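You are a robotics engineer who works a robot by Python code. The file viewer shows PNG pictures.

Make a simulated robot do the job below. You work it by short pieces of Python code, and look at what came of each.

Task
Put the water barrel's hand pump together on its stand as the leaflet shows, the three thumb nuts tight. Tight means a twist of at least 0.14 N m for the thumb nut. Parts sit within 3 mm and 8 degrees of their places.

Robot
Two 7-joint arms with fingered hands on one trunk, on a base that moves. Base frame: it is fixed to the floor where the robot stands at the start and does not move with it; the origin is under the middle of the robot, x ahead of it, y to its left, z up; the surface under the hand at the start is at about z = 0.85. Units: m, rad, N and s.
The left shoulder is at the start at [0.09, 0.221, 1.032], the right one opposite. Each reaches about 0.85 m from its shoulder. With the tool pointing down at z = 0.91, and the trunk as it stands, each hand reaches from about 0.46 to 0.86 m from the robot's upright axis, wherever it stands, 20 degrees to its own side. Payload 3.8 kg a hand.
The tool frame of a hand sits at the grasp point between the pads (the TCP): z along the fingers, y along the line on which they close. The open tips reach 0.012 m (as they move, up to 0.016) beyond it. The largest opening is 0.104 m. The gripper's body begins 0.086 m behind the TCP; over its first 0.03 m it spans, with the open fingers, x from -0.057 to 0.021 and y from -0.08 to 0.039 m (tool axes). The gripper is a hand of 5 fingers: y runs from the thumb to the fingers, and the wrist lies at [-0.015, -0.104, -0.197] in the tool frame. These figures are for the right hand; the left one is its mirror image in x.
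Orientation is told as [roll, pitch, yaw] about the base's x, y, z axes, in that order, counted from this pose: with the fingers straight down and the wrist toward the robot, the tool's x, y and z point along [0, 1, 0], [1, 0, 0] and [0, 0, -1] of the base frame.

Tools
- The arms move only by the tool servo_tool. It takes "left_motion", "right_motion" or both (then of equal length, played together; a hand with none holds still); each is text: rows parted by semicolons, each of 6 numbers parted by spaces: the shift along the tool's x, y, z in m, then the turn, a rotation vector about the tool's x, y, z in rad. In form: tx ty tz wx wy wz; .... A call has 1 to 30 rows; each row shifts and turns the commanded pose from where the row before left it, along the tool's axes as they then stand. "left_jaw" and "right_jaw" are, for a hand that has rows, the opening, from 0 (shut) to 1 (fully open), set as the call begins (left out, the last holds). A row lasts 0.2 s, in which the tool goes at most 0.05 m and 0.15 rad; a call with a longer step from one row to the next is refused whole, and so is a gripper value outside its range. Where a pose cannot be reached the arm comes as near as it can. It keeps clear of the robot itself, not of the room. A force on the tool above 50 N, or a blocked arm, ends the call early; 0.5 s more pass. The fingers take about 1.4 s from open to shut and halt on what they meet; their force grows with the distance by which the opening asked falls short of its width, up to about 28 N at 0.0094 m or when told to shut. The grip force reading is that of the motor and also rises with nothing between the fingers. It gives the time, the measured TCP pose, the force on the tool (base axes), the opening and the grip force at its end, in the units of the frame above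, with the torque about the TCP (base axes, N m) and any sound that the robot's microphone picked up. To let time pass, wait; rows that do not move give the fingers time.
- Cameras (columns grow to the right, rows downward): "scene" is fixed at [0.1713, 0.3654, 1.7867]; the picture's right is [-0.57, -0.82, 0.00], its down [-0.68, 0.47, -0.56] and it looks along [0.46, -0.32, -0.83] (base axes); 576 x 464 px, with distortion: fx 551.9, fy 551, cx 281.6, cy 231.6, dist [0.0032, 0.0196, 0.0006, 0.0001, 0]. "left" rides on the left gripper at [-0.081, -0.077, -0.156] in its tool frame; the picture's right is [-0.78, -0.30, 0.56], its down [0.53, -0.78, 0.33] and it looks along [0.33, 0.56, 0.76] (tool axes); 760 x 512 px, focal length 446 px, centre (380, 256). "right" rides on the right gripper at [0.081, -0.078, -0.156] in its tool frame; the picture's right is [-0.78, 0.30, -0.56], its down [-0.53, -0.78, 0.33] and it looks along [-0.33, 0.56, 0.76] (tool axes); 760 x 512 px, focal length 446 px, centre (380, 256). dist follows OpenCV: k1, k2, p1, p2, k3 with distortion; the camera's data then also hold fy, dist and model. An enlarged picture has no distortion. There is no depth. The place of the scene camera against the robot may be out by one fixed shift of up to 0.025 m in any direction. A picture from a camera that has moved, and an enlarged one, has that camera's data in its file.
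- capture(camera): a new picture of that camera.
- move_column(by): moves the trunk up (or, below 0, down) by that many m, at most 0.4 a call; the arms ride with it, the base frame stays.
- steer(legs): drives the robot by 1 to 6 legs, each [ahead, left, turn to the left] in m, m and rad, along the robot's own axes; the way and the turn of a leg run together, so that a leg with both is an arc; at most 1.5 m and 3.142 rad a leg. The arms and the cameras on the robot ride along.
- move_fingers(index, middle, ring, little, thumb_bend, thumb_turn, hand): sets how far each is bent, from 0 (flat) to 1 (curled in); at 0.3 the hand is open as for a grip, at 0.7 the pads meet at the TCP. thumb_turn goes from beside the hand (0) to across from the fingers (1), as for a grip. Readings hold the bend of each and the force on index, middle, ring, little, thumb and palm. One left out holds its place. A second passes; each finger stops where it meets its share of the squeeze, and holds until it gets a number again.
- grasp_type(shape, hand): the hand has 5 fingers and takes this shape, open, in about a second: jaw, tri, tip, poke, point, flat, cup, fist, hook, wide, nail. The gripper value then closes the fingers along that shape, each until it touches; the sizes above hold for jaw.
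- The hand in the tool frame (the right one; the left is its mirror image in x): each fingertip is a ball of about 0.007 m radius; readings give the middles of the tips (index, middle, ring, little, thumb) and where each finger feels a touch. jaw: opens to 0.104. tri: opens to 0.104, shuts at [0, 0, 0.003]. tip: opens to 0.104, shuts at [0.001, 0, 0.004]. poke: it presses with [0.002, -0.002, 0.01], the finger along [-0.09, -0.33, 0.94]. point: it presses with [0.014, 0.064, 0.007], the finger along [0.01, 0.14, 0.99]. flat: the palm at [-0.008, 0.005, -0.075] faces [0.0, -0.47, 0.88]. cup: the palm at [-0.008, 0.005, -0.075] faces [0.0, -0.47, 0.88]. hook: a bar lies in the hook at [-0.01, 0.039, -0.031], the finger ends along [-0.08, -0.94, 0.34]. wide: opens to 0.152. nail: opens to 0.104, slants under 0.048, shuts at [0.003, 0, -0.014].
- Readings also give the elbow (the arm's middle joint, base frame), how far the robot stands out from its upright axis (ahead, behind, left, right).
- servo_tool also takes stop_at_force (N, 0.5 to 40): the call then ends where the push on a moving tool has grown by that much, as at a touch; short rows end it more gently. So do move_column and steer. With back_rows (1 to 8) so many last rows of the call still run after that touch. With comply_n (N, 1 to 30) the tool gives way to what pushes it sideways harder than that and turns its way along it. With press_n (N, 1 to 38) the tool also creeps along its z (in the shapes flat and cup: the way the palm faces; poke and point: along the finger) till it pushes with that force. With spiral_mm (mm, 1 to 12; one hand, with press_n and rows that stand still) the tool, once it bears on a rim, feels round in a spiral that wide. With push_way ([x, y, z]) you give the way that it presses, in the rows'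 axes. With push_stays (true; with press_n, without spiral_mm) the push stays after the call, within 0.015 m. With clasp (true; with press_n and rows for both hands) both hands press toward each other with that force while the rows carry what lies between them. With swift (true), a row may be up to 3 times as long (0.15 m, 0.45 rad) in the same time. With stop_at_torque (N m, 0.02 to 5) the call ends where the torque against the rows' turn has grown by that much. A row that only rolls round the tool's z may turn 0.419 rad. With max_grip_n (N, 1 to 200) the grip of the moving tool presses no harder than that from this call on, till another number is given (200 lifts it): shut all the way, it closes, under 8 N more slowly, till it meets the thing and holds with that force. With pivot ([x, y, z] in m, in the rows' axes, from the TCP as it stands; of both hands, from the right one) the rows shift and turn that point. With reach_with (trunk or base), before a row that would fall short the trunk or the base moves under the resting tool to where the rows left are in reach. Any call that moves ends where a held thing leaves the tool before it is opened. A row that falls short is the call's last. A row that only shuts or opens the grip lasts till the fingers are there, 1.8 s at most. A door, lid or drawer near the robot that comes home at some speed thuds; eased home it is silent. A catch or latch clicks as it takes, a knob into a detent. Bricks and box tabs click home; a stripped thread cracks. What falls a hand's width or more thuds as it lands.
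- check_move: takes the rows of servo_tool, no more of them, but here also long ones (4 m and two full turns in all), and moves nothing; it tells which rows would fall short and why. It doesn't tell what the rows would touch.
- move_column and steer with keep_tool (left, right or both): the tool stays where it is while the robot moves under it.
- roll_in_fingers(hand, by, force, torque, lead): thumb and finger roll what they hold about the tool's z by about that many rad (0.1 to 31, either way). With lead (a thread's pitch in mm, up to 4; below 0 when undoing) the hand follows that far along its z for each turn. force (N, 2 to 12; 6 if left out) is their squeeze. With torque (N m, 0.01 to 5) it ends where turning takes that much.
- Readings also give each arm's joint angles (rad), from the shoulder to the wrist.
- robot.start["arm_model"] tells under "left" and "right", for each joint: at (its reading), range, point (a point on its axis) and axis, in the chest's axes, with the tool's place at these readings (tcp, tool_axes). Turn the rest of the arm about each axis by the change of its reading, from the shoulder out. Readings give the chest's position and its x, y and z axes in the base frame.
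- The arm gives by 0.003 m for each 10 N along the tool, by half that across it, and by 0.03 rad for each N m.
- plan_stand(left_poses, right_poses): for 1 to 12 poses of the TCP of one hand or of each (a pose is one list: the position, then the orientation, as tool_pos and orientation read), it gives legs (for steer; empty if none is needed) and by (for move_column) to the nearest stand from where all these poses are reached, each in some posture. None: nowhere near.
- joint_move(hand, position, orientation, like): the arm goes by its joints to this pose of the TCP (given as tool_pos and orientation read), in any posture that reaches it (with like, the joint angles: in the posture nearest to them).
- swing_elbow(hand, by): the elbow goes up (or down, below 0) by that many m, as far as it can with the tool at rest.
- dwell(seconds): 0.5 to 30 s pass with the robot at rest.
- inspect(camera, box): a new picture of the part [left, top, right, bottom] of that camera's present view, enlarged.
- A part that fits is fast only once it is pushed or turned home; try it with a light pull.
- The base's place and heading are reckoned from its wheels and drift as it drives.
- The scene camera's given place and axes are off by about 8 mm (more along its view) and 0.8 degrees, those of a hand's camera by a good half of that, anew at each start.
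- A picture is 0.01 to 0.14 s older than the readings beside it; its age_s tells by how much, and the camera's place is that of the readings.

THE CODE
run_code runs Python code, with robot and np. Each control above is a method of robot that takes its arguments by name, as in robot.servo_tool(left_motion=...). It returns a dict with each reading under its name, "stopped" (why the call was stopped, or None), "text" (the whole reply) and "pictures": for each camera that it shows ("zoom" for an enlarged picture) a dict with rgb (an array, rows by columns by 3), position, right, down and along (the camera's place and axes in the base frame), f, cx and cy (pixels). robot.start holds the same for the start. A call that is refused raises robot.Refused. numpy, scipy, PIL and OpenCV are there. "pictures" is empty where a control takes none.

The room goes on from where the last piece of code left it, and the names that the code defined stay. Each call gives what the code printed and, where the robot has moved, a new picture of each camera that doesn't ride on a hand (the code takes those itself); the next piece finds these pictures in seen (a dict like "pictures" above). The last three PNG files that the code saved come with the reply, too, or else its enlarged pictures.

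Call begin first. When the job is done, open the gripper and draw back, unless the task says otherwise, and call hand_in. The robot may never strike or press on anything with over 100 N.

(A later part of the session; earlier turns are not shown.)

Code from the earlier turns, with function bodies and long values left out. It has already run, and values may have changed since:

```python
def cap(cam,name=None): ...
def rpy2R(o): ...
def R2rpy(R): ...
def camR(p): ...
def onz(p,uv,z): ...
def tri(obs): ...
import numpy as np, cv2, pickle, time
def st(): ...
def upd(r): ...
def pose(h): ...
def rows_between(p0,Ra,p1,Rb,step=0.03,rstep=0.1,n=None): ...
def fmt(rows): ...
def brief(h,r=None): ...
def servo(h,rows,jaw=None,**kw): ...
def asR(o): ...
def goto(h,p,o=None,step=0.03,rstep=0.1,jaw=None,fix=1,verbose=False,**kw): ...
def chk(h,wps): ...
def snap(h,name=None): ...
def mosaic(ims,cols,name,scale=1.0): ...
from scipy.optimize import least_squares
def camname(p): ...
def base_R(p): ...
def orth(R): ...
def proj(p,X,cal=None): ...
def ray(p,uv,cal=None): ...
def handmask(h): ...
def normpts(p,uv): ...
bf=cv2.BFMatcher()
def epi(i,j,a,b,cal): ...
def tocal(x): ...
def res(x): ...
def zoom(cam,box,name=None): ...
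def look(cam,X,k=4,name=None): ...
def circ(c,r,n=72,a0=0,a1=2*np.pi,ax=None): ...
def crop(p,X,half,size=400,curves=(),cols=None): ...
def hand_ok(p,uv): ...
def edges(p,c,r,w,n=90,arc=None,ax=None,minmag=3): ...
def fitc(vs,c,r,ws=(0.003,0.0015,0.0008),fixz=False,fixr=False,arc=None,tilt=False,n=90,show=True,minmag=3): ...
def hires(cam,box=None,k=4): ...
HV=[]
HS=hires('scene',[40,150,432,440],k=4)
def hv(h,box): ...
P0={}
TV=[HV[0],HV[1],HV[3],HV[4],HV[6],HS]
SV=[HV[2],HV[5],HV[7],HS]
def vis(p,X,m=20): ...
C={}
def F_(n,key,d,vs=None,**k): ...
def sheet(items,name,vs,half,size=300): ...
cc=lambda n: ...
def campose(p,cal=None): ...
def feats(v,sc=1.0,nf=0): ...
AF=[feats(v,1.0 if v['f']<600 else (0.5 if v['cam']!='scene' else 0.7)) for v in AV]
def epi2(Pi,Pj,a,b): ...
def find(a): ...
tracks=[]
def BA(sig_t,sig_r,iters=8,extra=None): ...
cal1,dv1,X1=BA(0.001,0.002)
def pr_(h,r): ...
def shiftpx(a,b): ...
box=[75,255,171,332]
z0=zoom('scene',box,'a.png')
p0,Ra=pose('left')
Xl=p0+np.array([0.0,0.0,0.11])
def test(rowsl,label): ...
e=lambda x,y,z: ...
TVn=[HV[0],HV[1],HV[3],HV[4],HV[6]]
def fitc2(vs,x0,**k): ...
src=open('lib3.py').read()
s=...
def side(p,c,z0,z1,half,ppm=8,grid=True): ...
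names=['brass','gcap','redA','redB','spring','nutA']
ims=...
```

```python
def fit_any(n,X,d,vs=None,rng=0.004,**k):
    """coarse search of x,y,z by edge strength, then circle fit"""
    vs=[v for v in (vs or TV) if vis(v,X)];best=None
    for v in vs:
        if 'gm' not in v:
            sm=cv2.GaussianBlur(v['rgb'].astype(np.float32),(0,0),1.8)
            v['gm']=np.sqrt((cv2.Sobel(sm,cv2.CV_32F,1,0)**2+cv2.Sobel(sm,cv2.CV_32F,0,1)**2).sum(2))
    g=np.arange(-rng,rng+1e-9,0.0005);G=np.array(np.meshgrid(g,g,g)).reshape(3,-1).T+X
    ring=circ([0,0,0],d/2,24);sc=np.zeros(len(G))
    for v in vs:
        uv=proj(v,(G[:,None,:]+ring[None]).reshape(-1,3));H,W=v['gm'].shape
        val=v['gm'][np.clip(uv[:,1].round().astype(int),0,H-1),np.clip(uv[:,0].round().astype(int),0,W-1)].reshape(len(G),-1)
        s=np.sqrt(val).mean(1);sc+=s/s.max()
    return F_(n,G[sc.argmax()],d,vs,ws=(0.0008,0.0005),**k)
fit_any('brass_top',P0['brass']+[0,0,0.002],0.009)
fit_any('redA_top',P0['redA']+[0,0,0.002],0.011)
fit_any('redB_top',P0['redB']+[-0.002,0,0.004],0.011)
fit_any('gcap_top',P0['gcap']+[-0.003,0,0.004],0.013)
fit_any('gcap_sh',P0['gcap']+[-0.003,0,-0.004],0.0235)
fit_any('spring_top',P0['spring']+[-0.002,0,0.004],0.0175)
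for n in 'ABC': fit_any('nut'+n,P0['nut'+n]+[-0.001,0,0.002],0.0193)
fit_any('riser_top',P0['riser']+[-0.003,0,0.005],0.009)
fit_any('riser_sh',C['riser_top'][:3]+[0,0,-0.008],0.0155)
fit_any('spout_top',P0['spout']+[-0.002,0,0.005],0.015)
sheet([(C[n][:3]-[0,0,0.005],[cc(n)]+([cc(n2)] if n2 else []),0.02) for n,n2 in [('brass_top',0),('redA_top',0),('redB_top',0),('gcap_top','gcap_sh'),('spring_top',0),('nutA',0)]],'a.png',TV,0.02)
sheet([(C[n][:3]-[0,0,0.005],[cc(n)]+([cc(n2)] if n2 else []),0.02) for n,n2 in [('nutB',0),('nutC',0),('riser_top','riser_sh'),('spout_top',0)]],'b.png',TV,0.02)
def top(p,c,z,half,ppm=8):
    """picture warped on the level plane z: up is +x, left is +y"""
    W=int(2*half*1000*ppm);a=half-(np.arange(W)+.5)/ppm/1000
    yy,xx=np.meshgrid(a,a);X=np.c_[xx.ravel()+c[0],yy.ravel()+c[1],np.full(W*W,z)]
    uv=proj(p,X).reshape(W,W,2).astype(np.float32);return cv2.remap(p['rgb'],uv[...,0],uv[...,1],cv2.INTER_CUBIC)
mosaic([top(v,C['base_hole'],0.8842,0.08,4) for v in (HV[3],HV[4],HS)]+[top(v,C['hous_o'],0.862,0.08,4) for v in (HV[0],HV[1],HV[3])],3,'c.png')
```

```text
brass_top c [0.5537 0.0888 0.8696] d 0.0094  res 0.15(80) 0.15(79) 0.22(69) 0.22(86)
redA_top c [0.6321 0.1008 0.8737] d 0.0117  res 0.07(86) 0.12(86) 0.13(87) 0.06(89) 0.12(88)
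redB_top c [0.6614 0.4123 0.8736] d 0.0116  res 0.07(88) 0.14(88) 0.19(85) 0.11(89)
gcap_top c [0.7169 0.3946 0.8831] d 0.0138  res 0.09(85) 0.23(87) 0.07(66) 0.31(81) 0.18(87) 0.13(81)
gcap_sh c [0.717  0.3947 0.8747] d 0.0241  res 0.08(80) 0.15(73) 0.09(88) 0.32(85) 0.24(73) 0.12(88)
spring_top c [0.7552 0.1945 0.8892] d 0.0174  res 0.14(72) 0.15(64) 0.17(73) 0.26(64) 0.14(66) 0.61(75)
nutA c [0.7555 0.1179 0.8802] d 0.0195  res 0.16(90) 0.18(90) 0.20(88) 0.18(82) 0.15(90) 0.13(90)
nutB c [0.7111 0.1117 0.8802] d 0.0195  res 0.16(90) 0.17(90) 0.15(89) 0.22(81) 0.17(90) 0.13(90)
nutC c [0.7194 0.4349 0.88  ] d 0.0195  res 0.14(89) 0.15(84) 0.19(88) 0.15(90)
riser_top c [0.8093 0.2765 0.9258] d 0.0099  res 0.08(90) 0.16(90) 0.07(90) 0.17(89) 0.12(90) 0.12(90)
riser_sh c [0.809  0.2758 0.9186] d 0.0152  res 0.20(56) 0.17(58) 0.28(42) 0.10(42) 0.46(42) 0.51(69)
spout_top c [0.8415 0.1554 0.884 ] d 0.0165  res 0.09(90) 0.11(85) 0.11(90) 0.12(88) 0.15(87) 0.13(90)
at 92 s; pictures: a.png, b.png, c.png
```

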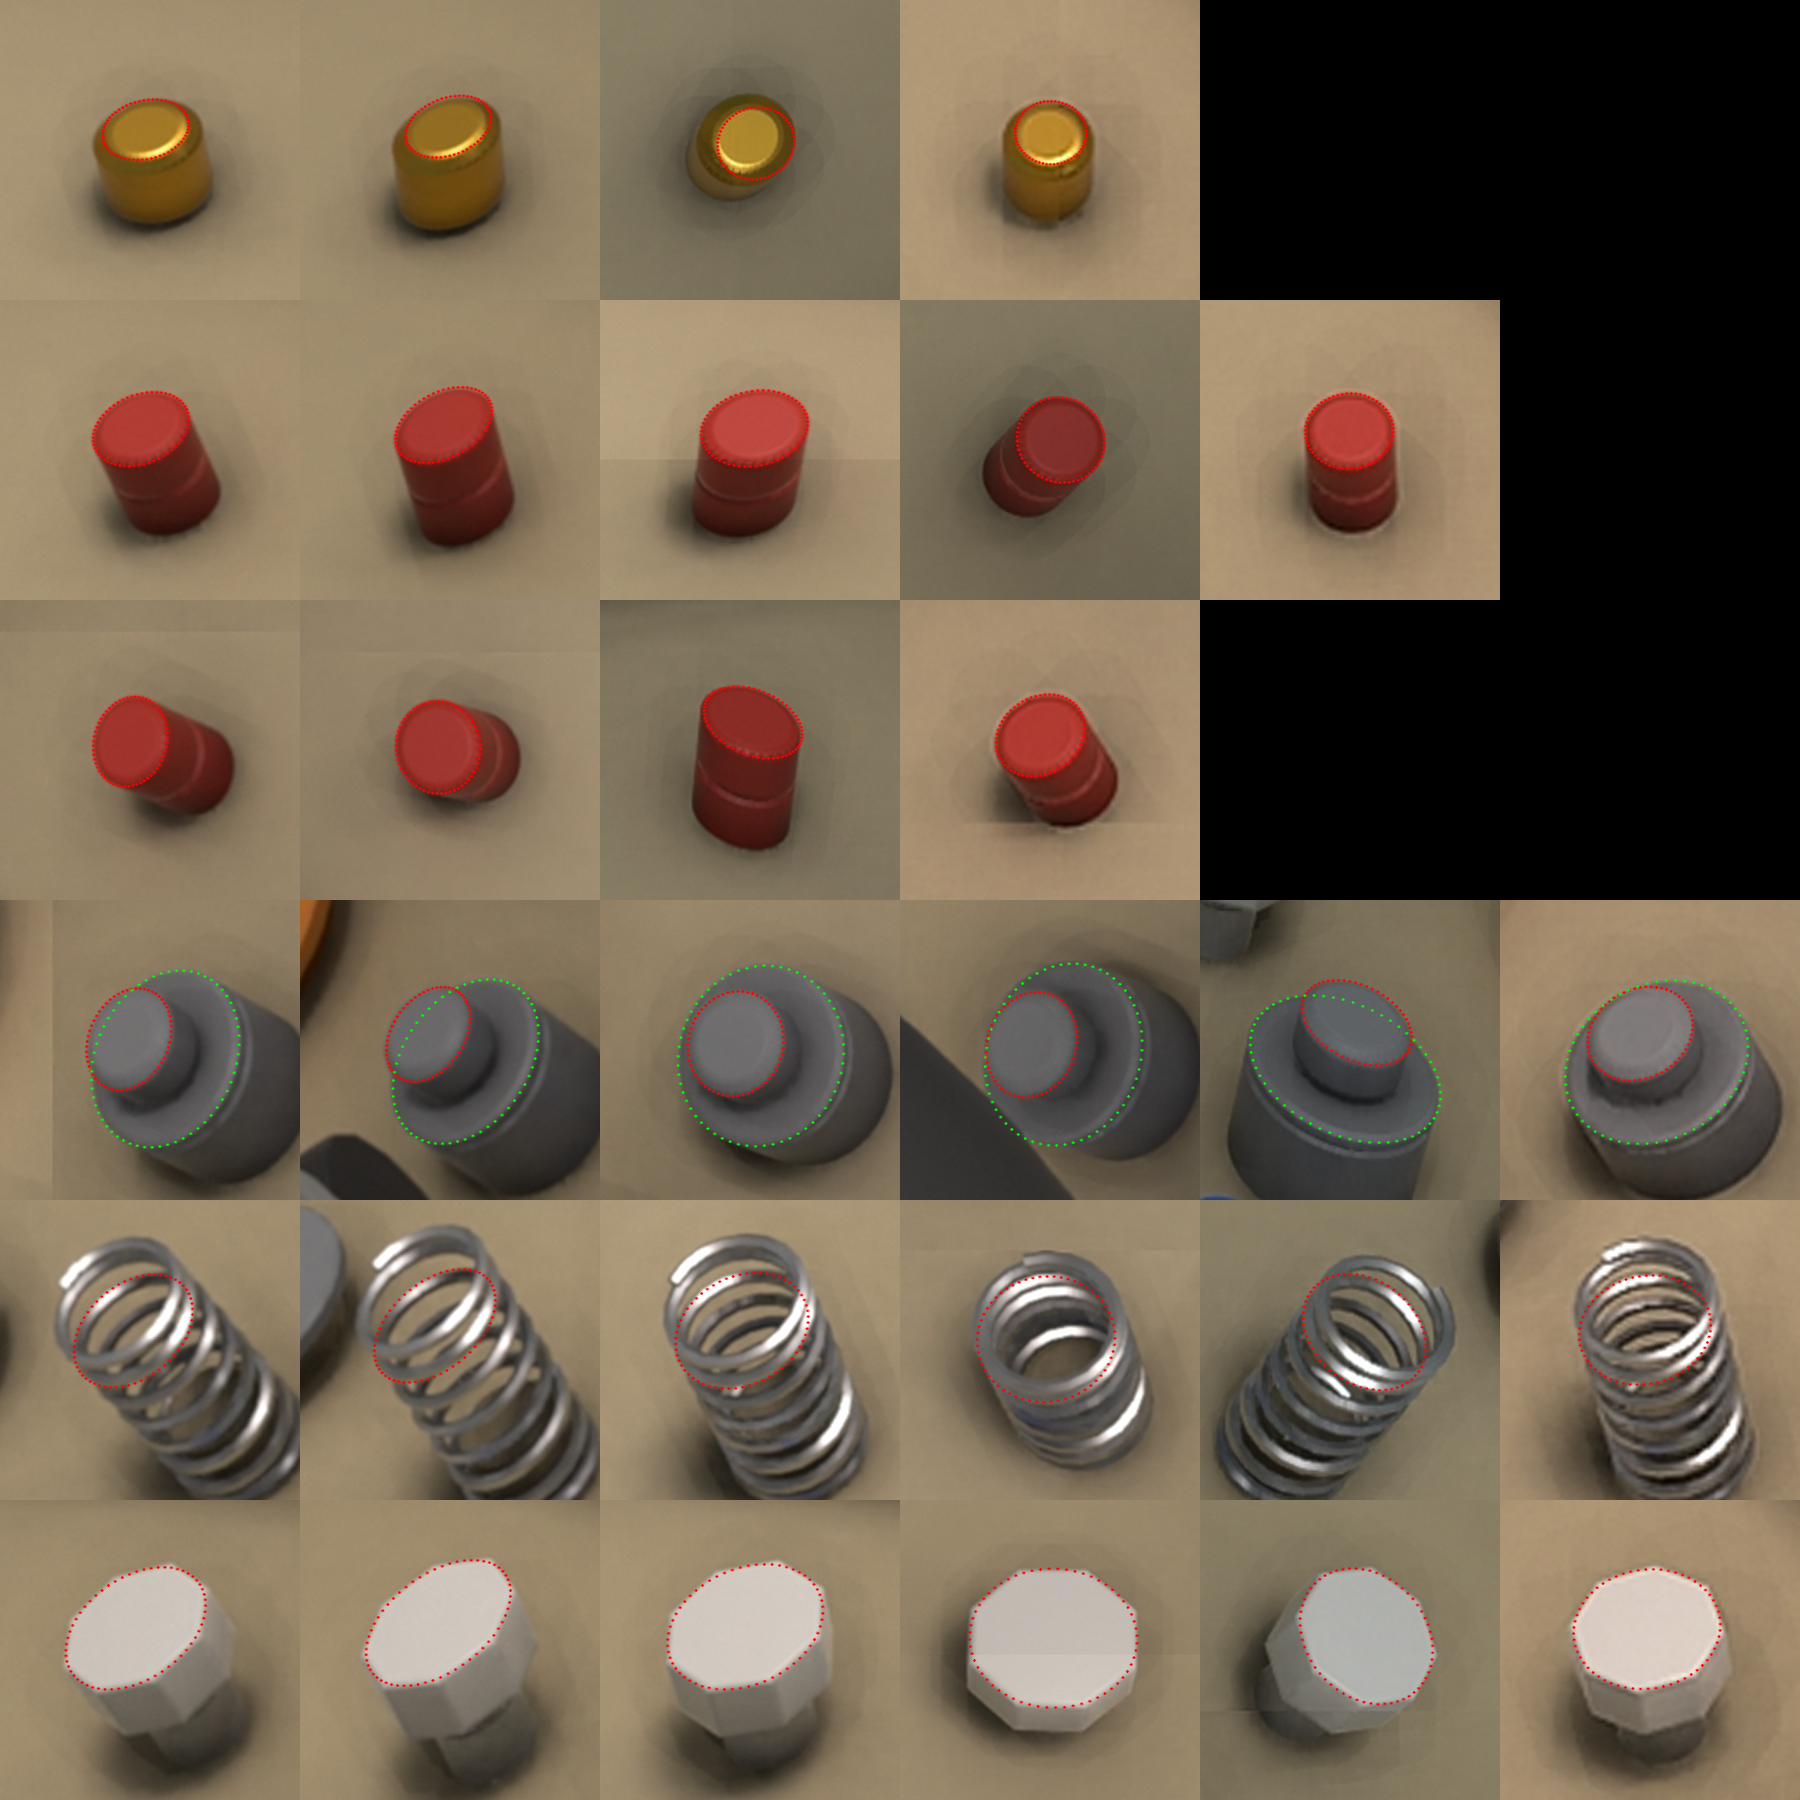

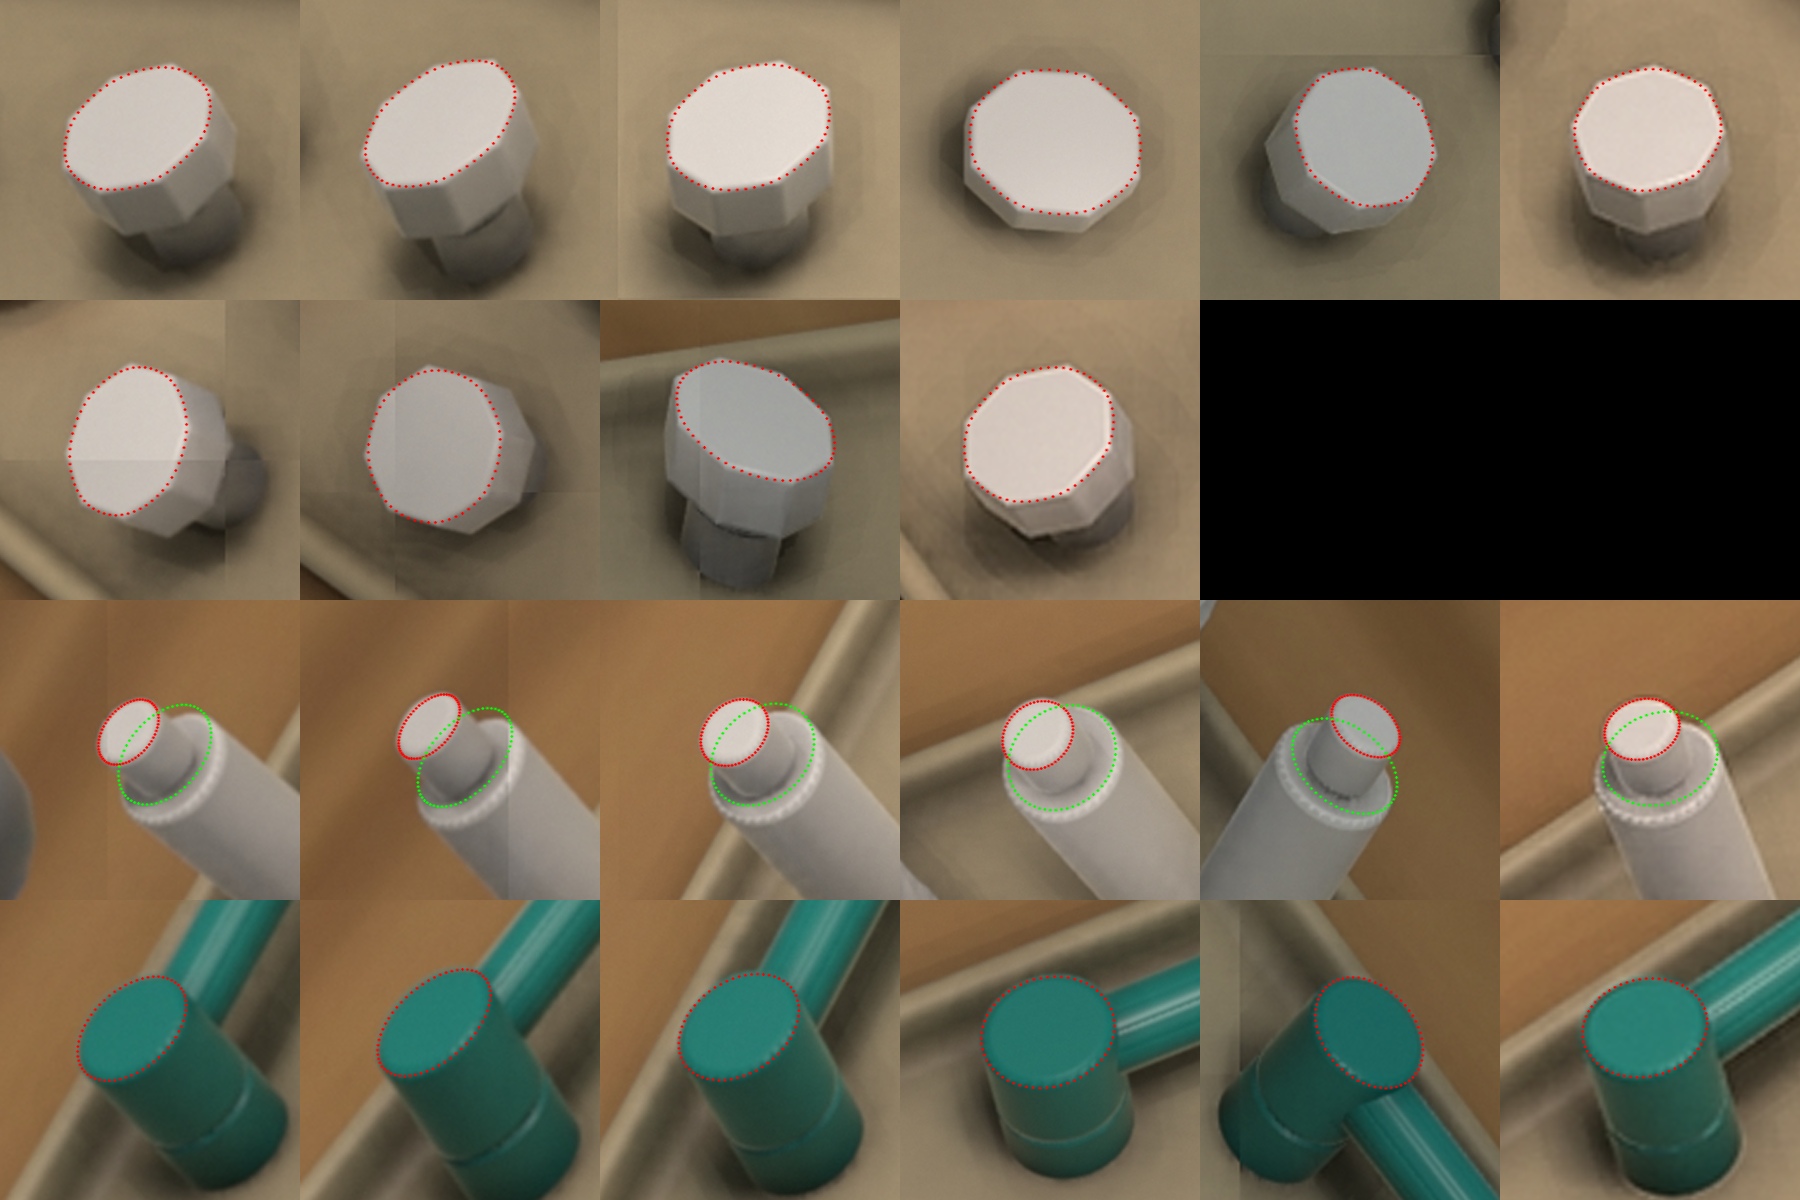

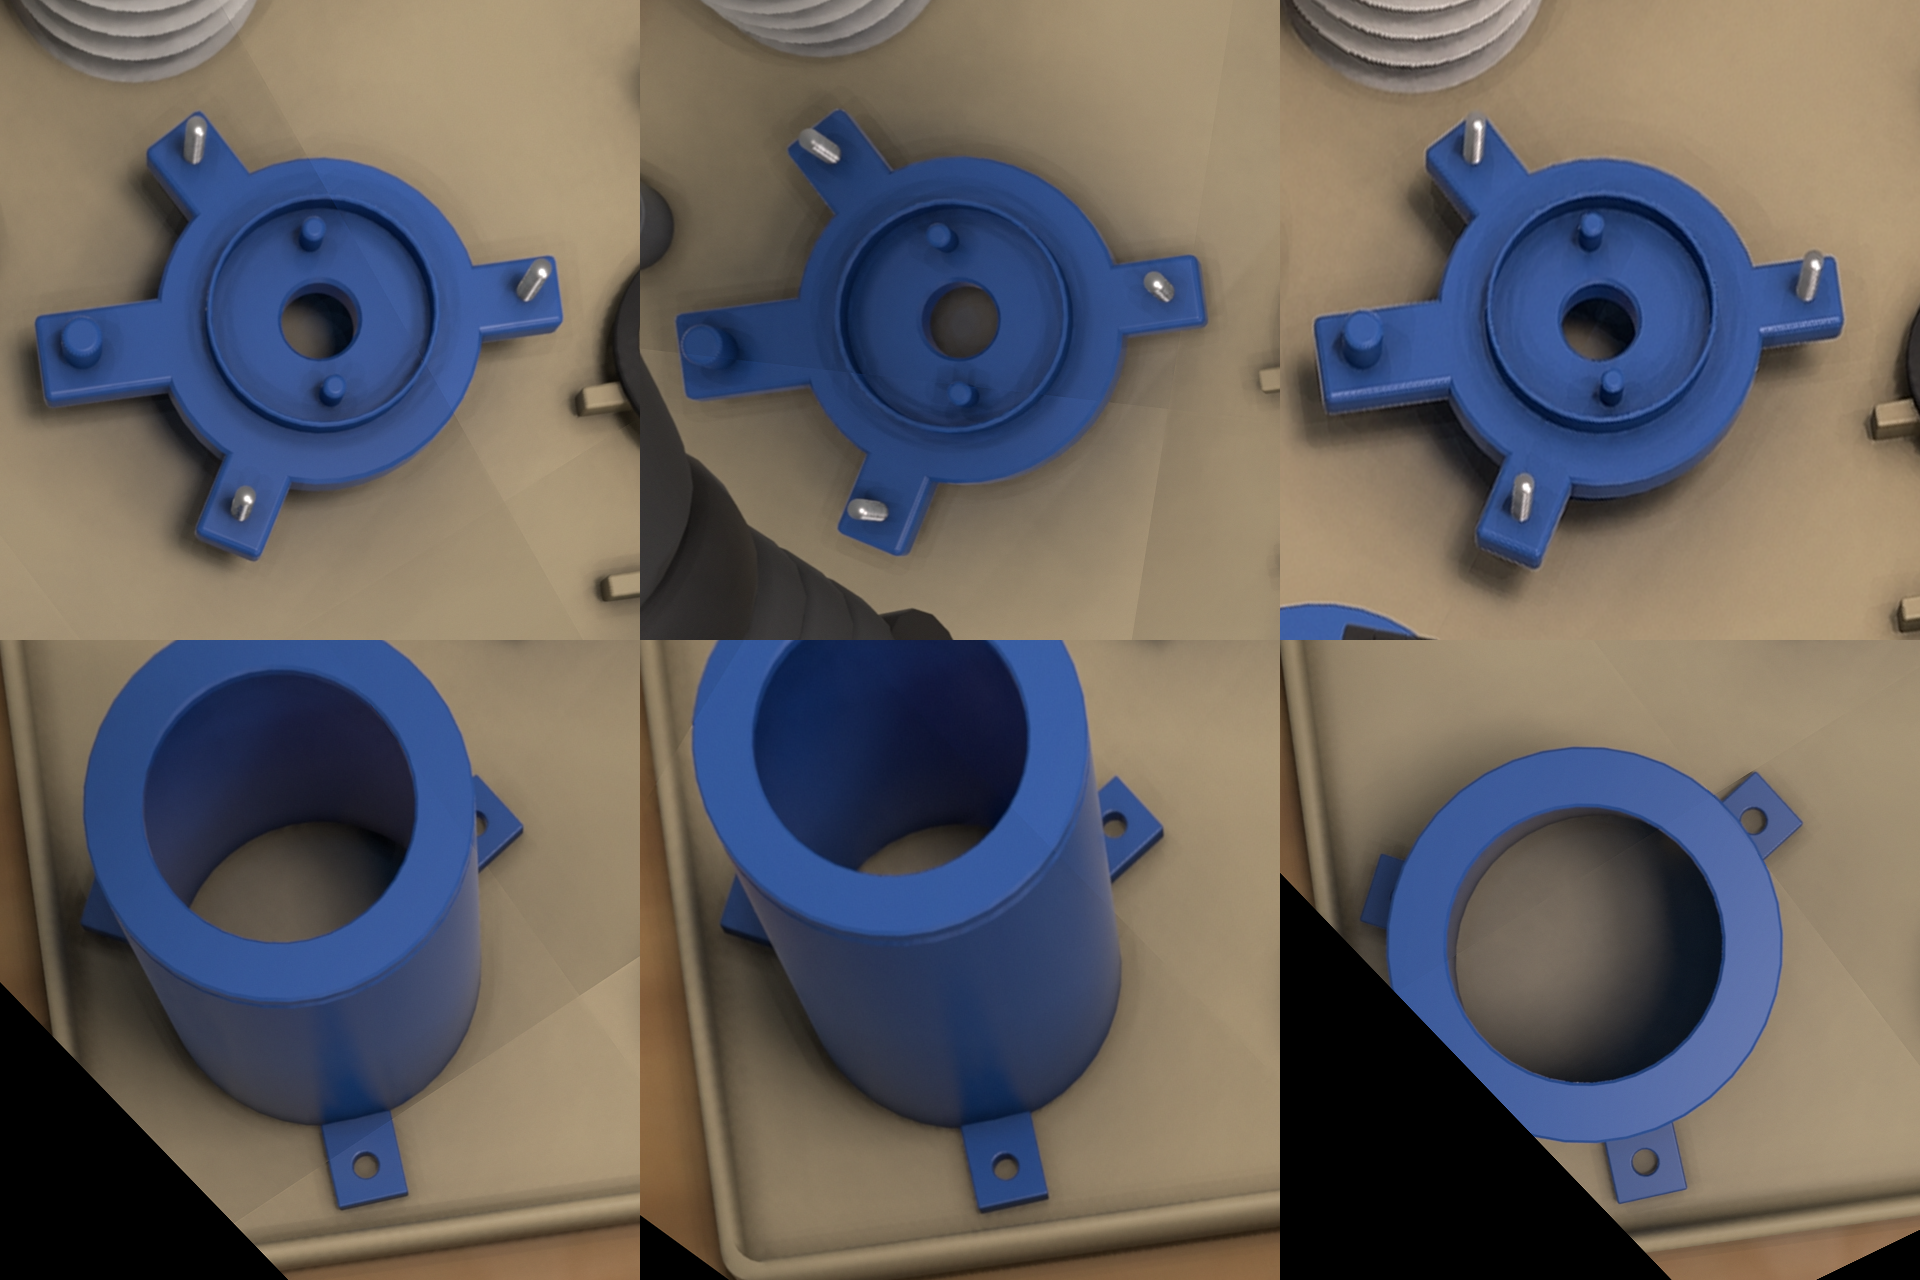

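```python
pickle.dump(C,open('C.pkl','wb'))
for n in ['orange_o','bell_o','riser_top','spout_top','disc','spring_top','nutC','brass_top']:
    X=C[n][:3]
    out=[]
    for yaw in (-0.8,-0.4,0,0.4,0.8):
        t=chk('left',[([X[0],X[1],1.03],[0,0,yaw]),([X[0],X[1],X[2]-0.005],[0,0,yaw])])
        out.append('ok' if t.startswith('every') else t[t.index('row'):].split(')')[0][:75])
    print(n,out)
for z in (0.94,1.0,1.08):
    out=[]
    for yaw in (-1.8,-1.4,-1.0,-0.6,0,0.4,0.8):
        t=chk('left',[([0.6,0.1,1.12],[0,0,-0.4]),([0.658,-0.185,z],[0,0,yaw])])
        out.append('ok' if t.startswith('every') else t[t.index('row'):].split(')')[0][:75])
    print(z,out)
```

```text
orange_o ['row 1, 2 (row 1: the arm is stretched; short by 0.113 m and 0.209 rad; no c', 'row 1, 2 (row 1: the arm is stretched; short by 0.082 m and 0.052 rad; no c', 'row 1, 2 (row 1: the arm is stretched; short by 0.055 m and 0.035 rad; the ', 'row 1, 2 (row 1: the arm is stretched; short by 0.039 m and 0.07 rad; anoth', 'row 1, 2 (row 1: the arm is stretched; short by 0.042 m and 0.14 rad; the l']
bell_o ['row 1, 2 (row 1: the arm is stretched; short by 0.098 m and 0.192 rad; no c', 'row 1, 2 (row 1: the arm is stretched; short by 0.068 m and 0.052 rad; no c', 'row 1, 2 (row 1: the arm is stretched; short by 0.04 m and 0.017 rad; the l', 'row 1, 2 (row 1: the arm is stretched; short by 0.03 m and 0.052 rad; anoth', 'row 1, 2 (row 1: the arm is stretched; short by 0.041 m and 0.122 rad; the ']
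riser_top ['row 1, 2 (row 1: the arm is stretched; short by 0.095 m and 0.175 rad; no c', 'row 1, 2 (row 1: the arm is stretched; short by 0.065 m and 0.052 rad; no c', 'row 1, 2 (row 1: the arm is stretched; short by 0.039 m and 0.017 rad; the ', 'row 1, 2 (row 1: the arm is stretched; short by 0.035 m and 0.07 rad; anoth', 'row 1, 2 (row 1: the arm is stretched; short by 0.048 m and 0.14 rad; no cl']
spout_top ['row 1, 2 (row 1: the arm is stretched; short by 0.123 m and 0.192 rad; no c', 'row 1, 2 (row 1: the arm is stretched; short by 0.095 m and 0.052 rad; no c', 'row 1, 2 (row 1: the arm is stretched; short by 0.077 m and 0.035 rad; the ', 'row 1, 2 (row 1: the arm is stretched; short by 0.077 m and 0.122 rad; no c', 'row 1, 2 (row 1: the arm is stretched; short by 0.095 m and 0.227 rad; no c']
disc ['row 1, 2 (row 1: the arm is stretched; short by 0.093 m and 0.14 rad; no cl', 'row 1, 2 (row 1: the arm is stretched; short by 0.061 m and 0.017 rad; the ', 'row 1, 2 (row 1: the arm is stretched; short by 0.038 m and 0.017 rad; anot', 'row 1, 2 (row 1: the arm is stretched; short by 0.039 m and 0.07 rad; the l', 'row 1, 2 (row 1: the arm is stretched; short by 0.059 m and 0.157 rad; the ']
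spring_top ['row 1 (row 1: the arm is stretched; short by 0.022 m and 0.035 rad; another', 'ok', 'ok', 'ok', 'ok']
nutC ['row 1, 2 (row 1: the arm is stretched; short by 0.055 m and 0.122 rad; the ', 'row 1 (row 1: the arm is stretched; short by 0.017 m and 0.017 rad; another', 'ok', 'ok', 'ok']
brass_top ['ok', 'ok', 'ok', 'ok', 'ok']
0.94 ['row 2 (row 2: the arm is stretched; short by 0.079 m and 0.332 rad; no clea', 'row 2 (row 2: the arm is stretched; short by 0.036 m and 0.105 rad; no clea', 'ok', 'row 2 (row 2: the arm would meet the other arm; short by 0.057 m and 0.035 ', 'row 2 (row 2: the arm would meet the other arm; short by 0.108 m and 0.14 r', 'row 2 (row 2: the arm would meet the other arm; short by 0.13 m and 0.297 r', 'row 2 (row 2: the arm would meet the other arm; short by 0.147 m and 0.524 ']
1.0 ['row 2 (row 2: the arm is stretched; short by 0.089 m and 0.401 rad; no clea', 'row 2 (row 2: the arm is stretched; short by 0.054 m and 0.175 rad; no clea', 'row 2 (row 2: the arm would meet the other arm; short by 0.013 m and 0.017 ', 'row 2 (row 2: the arm would meet the other arm; short by 0.065 m and 0.052 ', 'row 2 (row 2: the arm would meet the other arm; short by 0.1 m and 0.14 rad', 'row 2 (row 2: the arm would meet the other arm; short by 0.121 m and 0.314 ', 'row 2 (row 2: the arm would meet the other arm; short by 0.144 m and 0.559 ']
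1.08 ['row 2 (row 2: the arm is stretched; short by 0.108 m and 0.506 rad; no clea', 'row 2 (row 2: the arm is stretched; short by 0.082 m and 0.279 rad; no clea', 'row 2 (row 2: the arm is stretched; short by 0.05 m and 0.105 rad; no clear', 'row 2 (row 2: the arm would meet the other arm; short by 0.054 m and 0.035 ', 'row 2 (row 2: the arm would meet the other arm; short by 0.108 m and 0.157 ', 'row 2 (row 2: the arm would meet the other arm; short by 0.131 m and 0.349 ', 'row 2 (row 2: the arm would meet the other arm; short by 0.15 m and 0.611 r']
at 92 s; pictures: scene
```

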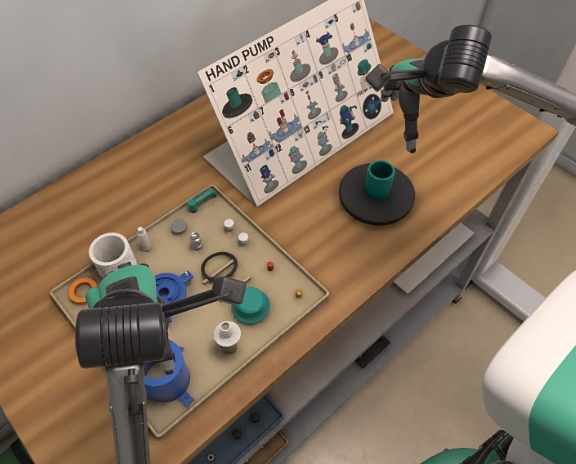

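```python
FT={}
for sh in ('tip','tri','nail','jaw'):
    r=upd(robot.grasp_type(shape=sh,hand='left'))
    for j in (1.0,0.8,0.6,0.4,0.3,0.2,0.1):
        r=servo('left',[np.zeros(6)],jaw=j)
        FT[sh,j]=np.array(r['left_fingertips'])
        print(sh,j,r['left_width'],np.round(FT[sh,j]*1000,1).tolist(),r['left_bend'])
        if j==0.2: FT[sh,'im']=snap('left')
mosaic([FT[s,'im']['rgb'] for s in ('tip','tri','nail','jaw')],2,'a.png')
```

```text
tip 1.0 0.0976 [[0.1, 58.0, 2.1], [8.4, -4.2, -46.8], [24.8, -6.0, -55.1], [35.6, -9.3, -61.1], [0.1, -59.9, 2.5]] [0.31, 0.93, 0.95, 0.96, 0.3, 0.97]
tip 0.8 0.0822 [[0.3, 38.9, 6.5], [9.0, -4.1, -48.3], [24.4, -7.7, -55.8], [35.9, -8.2, -62.8], [-0.5, -40.4, 5.1]] [0.44, 0.94, 0.96, 0.97, 0.39, 0.99]
tip 0.6 0.0655 [[0.4, 39.4, 4.1], [8.5, -3.7, -46.5], [25.2, -7.6, -54.8], [36.4, -8.1, -62.6], [-0.6, -39.2, 2.3]] [0.45, 0.93, 0.95, 0.96, 0.44, 1.0]
tip 0.4 0.0383 [[-1.3, 22.9, 3.7], [7.7, -4.3, -46.6], [25.2, -7.6, -54.8], [36.4, -8.1, -62.6], [0.0, -24.6, 2.1]] [0.58, 0.93, 0.95, 0.96, 0.55, 1.0]
tip 0.3 0.0266 [[-0.4, 22.3, 4.3], [8.9, -4.0, -47.1], [25.2, -7.1, -56.3], [37.2, -7.9, -62.9], [0.5, -23.5, 3.1]] [0.58, 0.93, 0.95, 0.96, 0.6, 1.0]
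tip 0.2 0.0197 [[-0.7, 16.2, 3.7], [8.9, -4.0, -47.1], [25.2, -7.1, -56.3], [34.8, -8.0, -62.0], [0.1, -17.2, 2.2]] [0.63, 0.93, 0.95, 0.96, 0.63, 1.0]
tip 0.1 0.0098 [[-1.7, 11.7, 3.7], [8.9, -4.0, -47.1], [24.6, -7.1, -54.3], [34.8, -8.0, -62.0], [0.1, -13.1, 3.1]] [0.66, 0.93, 0.95, 0.96, 0.66, 1.0]
tri 1.0 0.0985 [[-9.0, 58.2, 3.1], [9.1, 59.2, 4.4], [24.6, -7.1, -54.3], [34.8, -8.0, -62.0], [-0.8, -58.3, 1.8]] [0.3, 0.3, 0.95, 0.96, 0.33, 0.98]
tri 0.8 0.0828 [[-8.3, 47.5, 4.7], [8.4, 48.4, 4.6], [24.6, -7.1, -54.3], [34.8, -8.0, -62.0], [0.8, -48.9, 2.9]] [0.38, 0.38, 0.95, 0.96, 0.39, 0.98]
tri 0.6 0.0623 [[-8.1, 38.3, 4.5], [9.5, 38.2, 4.2], [24.6, -7.1, -54.3], [37.1, -7.9, -61.3], [-0.1, -39.4, 2.8]] [0.46, 0.47, 0.95, 0.96, 0.46, 1.0]
tri 0.4 0.0404 [[-7.3, 28.4, 4.6], [8.8, 28.3, 3.7], [24.6, -7.1, -54.3], [36.5, -7.9, -61.9], [-0.4, -27.9, 2.3]] [0.54, 0.54, 0.95, 0.96, 0.55, 1.0]
tri 0.3 0.0285 [[-8.1, 21.9, 3.9], [8.9, 22.8, 4.4], [25.4, -6.7, -58.3], [35.7, -7.7, -63.0], [-0.5, -21.6, 3.0]] [0.58, 0.58, 0.96, 0.97, 0.59, 1.0]
tri 0.2 0.0217 [[-7.7, 16.7, 4.0], [8.9, 16.2, 2.7], [25.3, -7.3, -54.1], [35.9, -8.0, -62.3], [0.1, -17.1, 1.3]] [0.63, 0.63, 0.95, 0.96, 0.61, 1.0]
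tri 0.1 0.0087 [[-9.3, 11.9, 4.2], [9.0, 11.7, 4.1], [25.3, -7.3, -54.1], [36.8, -7.8, -62.1], [-0.5, -12.9, 2.3]] [0.65, 0.66, 0.95, 0.96, 0.67, 1.0]
nail 1.0 0.096 [[0.3, 57.4, 2.7], [8.5, -3.6, -47.3], [25.3, -7.3, -54.1], [36.8, -7.8, -62.1], [0.5, -58.6, 1.0]] [0.31, 0.93, 0.95, 0.96, 0.35, 0.97]
nail 0.8 0.0868 [[-0.1, 47.9, 6.4], [8.5, -3.6, -47.3], [25.3, -7.3, -54.1], [36.8, -7.8, -62.1], [-0.6, -49.0, 2.2]] [0.36, 0.93, 0.95, 0.96, 0.4, 0.98]
nail 0.6 0.0623 [[0.4, 37.8, -2.7], [9.5, -4.5, -48.2], [24.8, -7.0, -56.0], [36.8, -7.8, -62.1], [1.3, -38.7, -3.4]] [0.49, 0.93, 0.95, 0.96, 0.38, 1.0]
nail 0.4 0.0404 [[-1.2, 26.8, -14.2], [9.3, -4.3, -47.2], [25.0, -6.7, -55.4], [36.5, -7.7, -62.6], [-1.0, -27.2, -14.5]] [0.65, 0.93, 0.95, 0.96, 0.43, 1.0]
nail 0.3 0.031 [[-1.6, 21.8, -14.4], [9.3, -4.3, -47.2], [25.0, -6.7, -55.4], [36.5, -7.7, -62.6], [-1.4, -23.6, -15.0]] [0.71, 0.93, 0.95, 0.96, 0.5, 1.0]
nail 0.2 0.0208 [[-4.4, 17.4, -13.5], [9.3, -4.3, -47.2], [25.0, -6.7, -55.4], [36.5, -7.7, -62.6], [-3.1, -17.9, -15.4]] [0.72, 0.93, 0.95, 0.96, 0.5, 1.0]
nail 0.1 0.0093 [[-2.9, 12.3, -12.8], [9.3, -4.3, -47.2], [25.3, -7.4, -56.7], [36.5, -7.9, -61.3], [-2.2, -11.7, -14.8]] [0.74, 0.93, 0.95, 0.97, 0.5, 1.0]
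jaw 1.0 0.1029 [[-5.7, 53.6, 3.9], [11.2, 59.0, 3.5], [27.5, 59.5, 0.3], [43.3, 53.3, -17.3], [0.4, -59.9, 2.2]] [0.33, 0.3, 0.3, 0.34, 0.33, 0.97]
jaw 0.8 0.0839 [[-6.3, 48.1, 3.8], [10.5, 48.0, 3.4], [27.6, 48.8, 0.7], [41.5, 47.9, -14.4], [0.0, -49.2, 2.8]] [0.38, 0.38, 0.38, 0.39, 0.37, 0.98]
jaw 0.6 0.0624 [[-6.3, 37.2, 4.3], [10.8, 38.5, 3.4], [27.2, 39.5, 1.5], [42.6, 40.7, -12.2], [0.8, -38.7, 2.9]] [0.46, 0.46, 0.46, 0.46, 0.46, 0.99]
jaw 0.4 0.0403 [[-6.2, 27.6, 3.9], [11.0, 27.2, 3.7], [28.0, 29.1, 0.2], [43.5, 30.6, -12.0], [0.2, -26.9, 3.5]] [0.54, 0.54, 0.53, 0.54, 0.54, 1.0]
jaw 0.3 0.0312 [[-6.3, 20.5, 2.8], [11.4, 21.9, 2.9], [27.7, 23.6, 1.2], [42.7, 24.8, -12.8], [-1.1, -16.9, 1.6]] [0.61, 0.59, 0.58, 0.58, 0.6, 1.0]
jaw 0.2 0.0223 [[-6.4, 17.1, 2.5], [11.2, 18.0, 3.3], [27.7, 17.8, 1.4], [42.6, 20.8, -12.2], [0.1, -17.4, 2.8]] [0.63, 0.62, 0.62, 0.61, 0.62, 1.0]
jaw 0.1 0.0093 [[-6.1, 10.0, 3.8], [10.5, 12.4, 4.0], [28.5, 13.4, 1.1], [41.5, 15.3, -12.5], [0.4, -9.2, 2.7]] [0.68, 0.66, 0.65, 0.66, 0.66, 1.0]
at 128 s; pictures: scene, a.png
```

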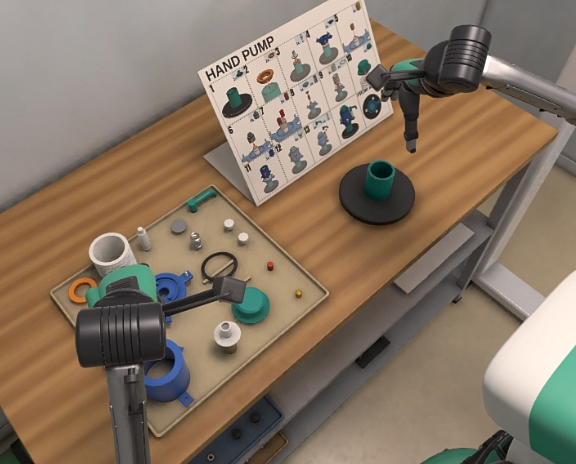

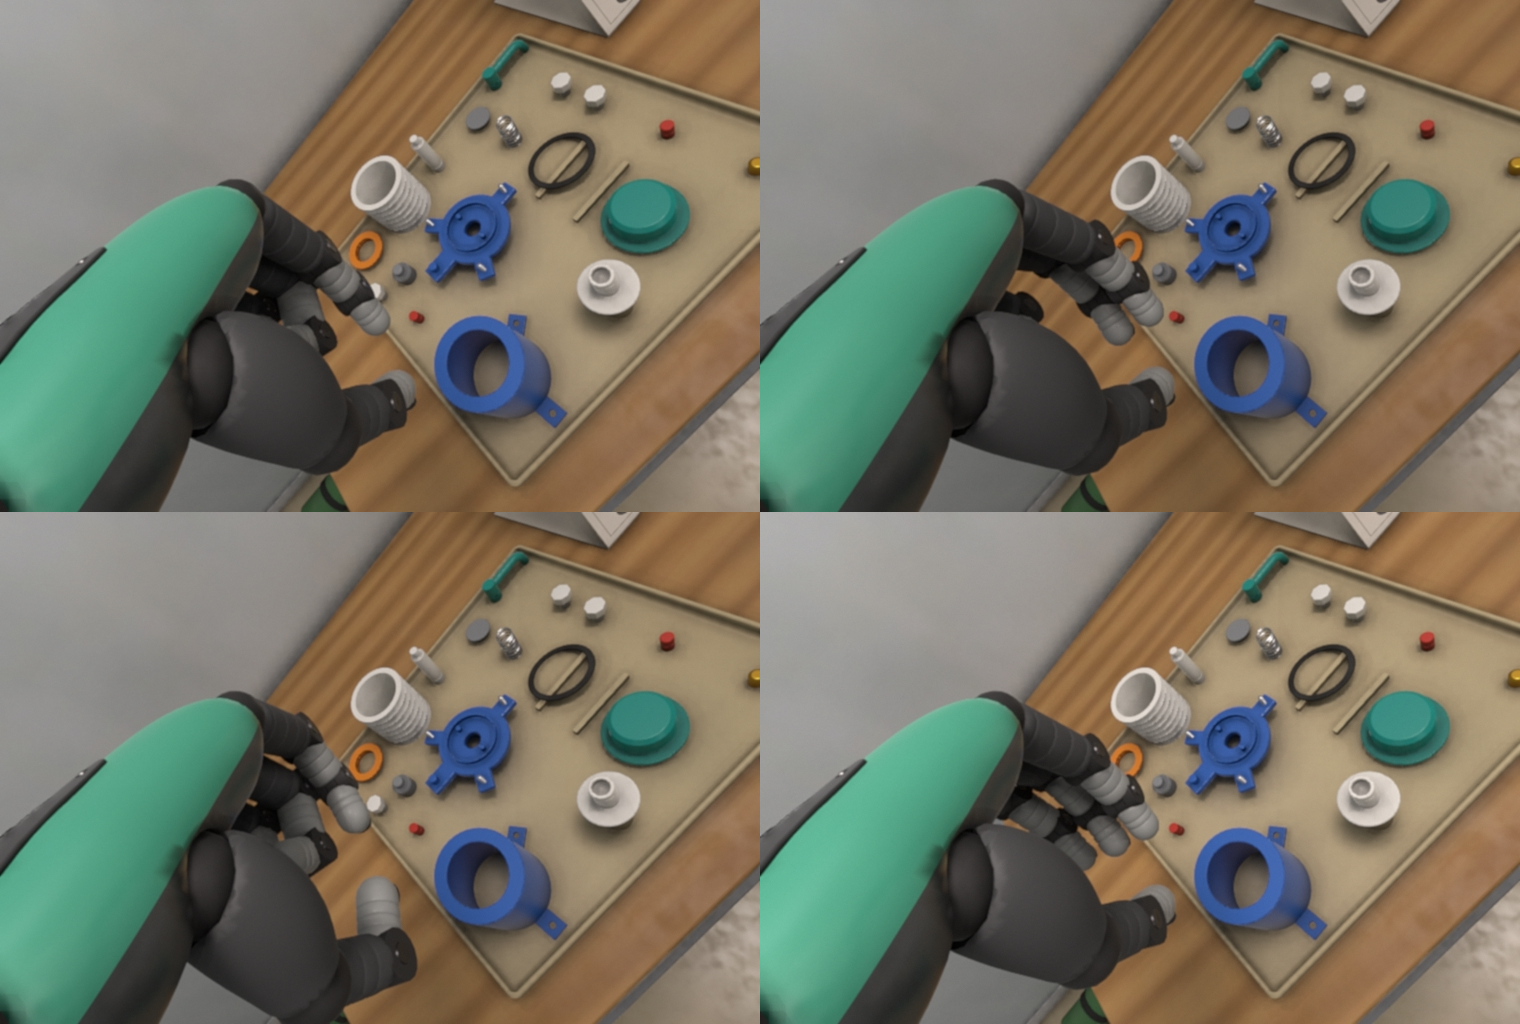

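```python
PL=[[0.788,0.42,0.865,0,0,0.3],[0.80,0.344,1.03,0,0,0.2],[0.8415,0.155,0.875,0,0,0],[0.8415,0.155,0.95,0,0,0],[0.658,-0.185,1.1,0,0,-0.7],[0.658,-0.185,0.94,0,0,-0.7],[0.536,0.249,0.94,0,0,0],[0.554,0.089,0.865,0,0,0]]
try:
    r=robot.plan_stand(left_poses=PL);print(r['text'])
except Exception as e: print(e)
vs=snap('scene')
for uv in [(557,132),(450,215),(330,313),(200,435)]: print('table edge',onz(vs,uv,0.852))
zoom('scene',[330,130,576,464],'a.png')
```

```text
legs: [[0.075, 0.0, 0.0], [0.0, 0.0, -1.047]]
by: 0.2
table edge [ 0.5642 -0.6433  0.852 ]
table edge [ 0.53   -0.2776  0.852 ]
table edge [0.4913 0.0607 0.852 ]
table edge [0.4359 0.3662 0.852 ]
at 128 s; pictures: scene, a.png
```

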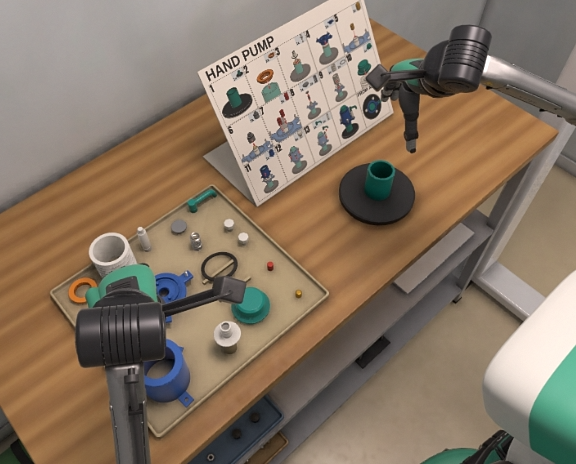

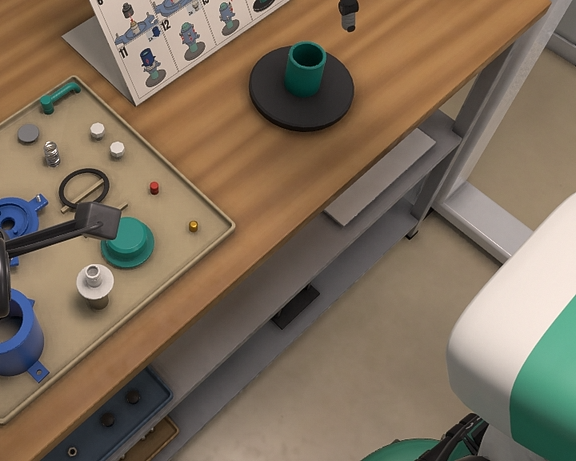

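```python
for z in (0.0,0.1,0.2,0.3):
    print(z,'base front',[np.round(onz(vs,uv,z)[:2],3) for uv in [(422,461),(440,449),(462,446),(480,447)]],'leg foot',onz(vs,(457,303),z)[:2],'shelf edge',onz(vs,(330,400),z)[:2])
print('chest',[np.round(onz(vs,(482,385),z)[:2],3) for z in (1.0,1.1,1.2)])
r=goto('right',[0.46,-0.28,1.12],[0.25,0.35,0.0],fix=0,verbose=True)
v=snap('right','a.png')
print(st()['stands out'])
```

```text
0.0 base front [array([ 0.244, -0.163]), array([ 0.239, -0.232]), array([ 0.208, -0.293]), array([ 0.175, -0.336])] leg foot [ 0.5708 -0.6263] shelf edge [ 0.5477 -0.0439]
0.1 base front [array([ 0.239, -0.132]), array([ 0.235, -0.197]), array([ 0.205, -0.256]), array([ 0.174, -0.296])] leg foot [ 0.5478 -0.57  ] shelf edge [ 0.526  -0.0203]
0.2 base front [array([ 0.235, -0.102]), array([ 0.23 , -0.163]), array([ 0.203, -0.218]), array([ 0.174, -0.256])] leg foot [ 0.5247 -0.5136] shelf edge [0.5042 0.0034]
0.3 base front [array([ 0.23 , -0.072]), array([ 0.226, -0.129]), array([ 0.2 , -0.18]), array([ 0.173, -0.216])] leg foot [ 0.5017 -0.4572] shelf edge [0.4825 0.027 ]
chest [array([0.226, 0.   ]), array([0.217, 0.049]), array([0.209, 0.097])]
right pos [ 0.46   -0.28    1.1185] rpy [ 0.246  0.348 -0.001] F [-0.9, 0.4, -0.8] T [-0.02, 0.02, 0.01] w 0.1036 grip 0.1 ff [0.1, 0.0, 0.0, 0.0, 0.0, 0.0] stop=None
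[0.555, 0.316, 0.549, 0.543]
at 130 s; pictures: scene, a.png
```

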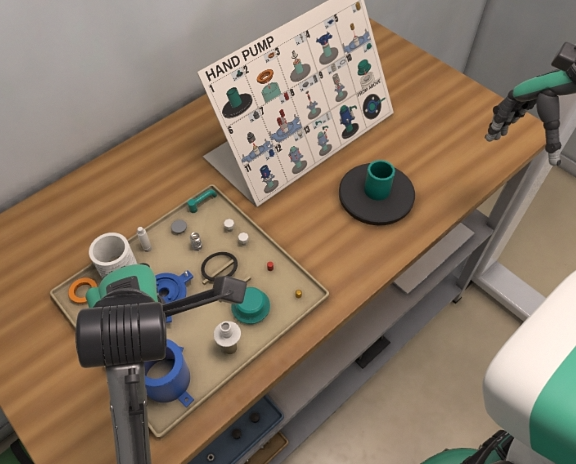

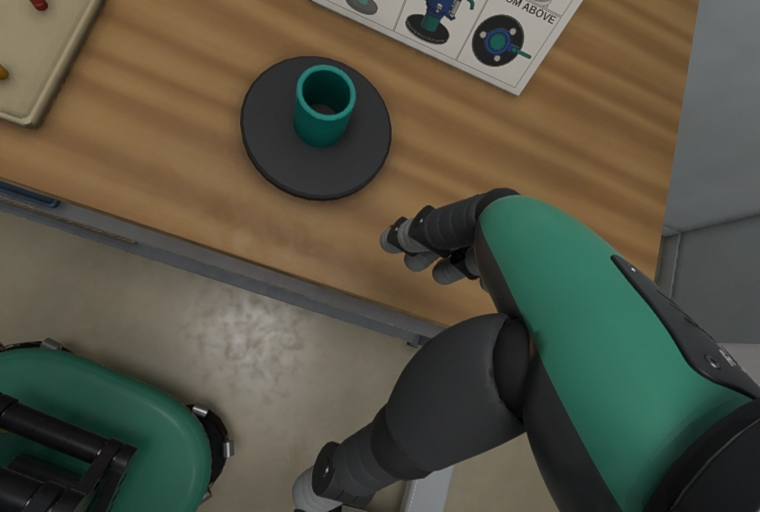

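```python
# map of static features with descriptors
MAPX=[];MAPD=[];MAPI=[]
idx=[{tuple(np.round(u,2)):[] for u in f[0]} for f in AF]
for i,f in enumerate(AF):
    for k,u in enumerate(f[0]): idx[i][tuple(np.round(u,2))].append(k)
for ti,(X,t) in enumerate(tracks):
    for k in t:
        for kk in idx[k[0]][k[1:]]: MAPD.append(AF[k[0]][1][kk]);MAPI.append(ti)
MAPX=X1.copy();MAPD=np.array(MAPD);MAPI=np.array(MAPI)
lib=r'''
def mapmatch(v,gate=8):
    sc=1.0 if v['f']<1000 else 0.5
    uv,d=feats(v,sc);v['dv']=np.zeros(6)
    m=bf.match(d,MAPD);m=[x for x in m if x.distance<260]
    q=np.array([x.queryIdx for x in m]);t=MAPI[[x.trainIdx for x in m]]
    e=np.linalg.norm(proj(v,MAPX[t])-uv[q],axis=1)*446/v['f'];k=e<gate
    return MAPX[t[k]],uv[q[k]]
def locate(v,gate=6,st_=0.001,sr_=0.002,show=True):
    X,uv=mapmatch(v,gate)
    def rs(d):
        v['dv']=d;return np.r_[((proj(v,X)-uv)*446/v['f']/0.3).ravel(),d/np.array([st_]*3+[sr_]*3)]
    o=least_squares(rs,np.zeros(6),loss='cauchy',f_scale=5,x_scale=0.001)
    o=least_squares(rs,o.x,loss='cauchy',f_scale=1.2,x_scale=0.001);r=rs(o.x)
    if show: print('located with',len(X),'dv mm/mrad',np.round(o.x*1000,1),'med px %.2f'%(np.median(np.abs(r[:-6]))*0.3))
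    return o.x
'''
open('lib4.py','w').write(lib);exec(lib)
goto('right',[0.44,-0.30,1.14],[0,0,0.2],fix=0)
goto('left',[0.44,0.30,1.14],[0,0,-0.4],fix=0)
r=upd(robot.steer(legs=[[0.11,0,0]]));print(r['text'])
```

```text
time_s: 134.7
left_tool_pos: [0.5523, 0.2994, 1.1407]
left_orientation: [0.001, -0.001, -0.401]
left_force: [0.8, -1.0, -0.1]
left_torque: [-0.03, 0.06, -0.01]
left_width: 0.0096
left_finger_force: 0.1
left_shape: jaw
left_bend: [0.66, 0.66, 0.65, 0.66, 0.67, 1.0]
left_finger forces: [0.0, 0.0, 0.0, 0.1, 0.0, 0.1]
left_fingertips: [[-0.006, 0.0117, 0.0044], [0.0105, 0.0124, 0.004], [0.0285, 0.0134, 0.0011], [0.0415, 0.0153, -0.0125], [-0.0001, -0.0128, 0.0032]]
left_joint angles: [2.005, 1.218, -0.737, 1.852, 1.737, -1.862, 0.305]
left_elbow: [0.3162, 0.486, 1.0741]
right_tool_pos: [0.5546, -0.3014, 1.1401]
right_orientation: [0.0, 0.004, 0.203]
right_force: [-0.4, -0.8, 0.1]
right_torque: [0.01, 0.0, 0.0]
right_width: 0.1036
right_finger_force: 0.1
right_shape: jaw
right_bend: [0.3, 0.3, 0.3, 0.3, 0.3, 0.97]
right_finger forces: [0.1, 0.0, 0.1, 0.1, 0.0, 0.0]
right_fingertips: [[0.0058, 0.0569, 0.0025], [-0.0114, 0.0589, 0.0041], [-0.0281, 0.0598, -0.0006], [-0.043, 0.0565, -0.019], [0.0001, -0.0588, 0.0016]]
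right_joint angles: [2.353, 1.279, -1.141, 1.894, -1.41, 1.796, -2.662]
right_elbow: [0.2922, -0.4915, 1.0955]
trunk travel left (down, up): [-0.127, 0.33]
robot x, y, heading: [0.1106, 0.0019, 0.001]
stands out: [0.52, 0.355, 0.562, 0.564]
chest position: [0.1653, -0.0007, 1.0455]
chest axes: [[0.9599, 0.0007, -0.2803], [-0.0007, 1.0, 0.0], [0.2803, 0.0002, 0.9599]]
at 135 s; pictures: scene
```

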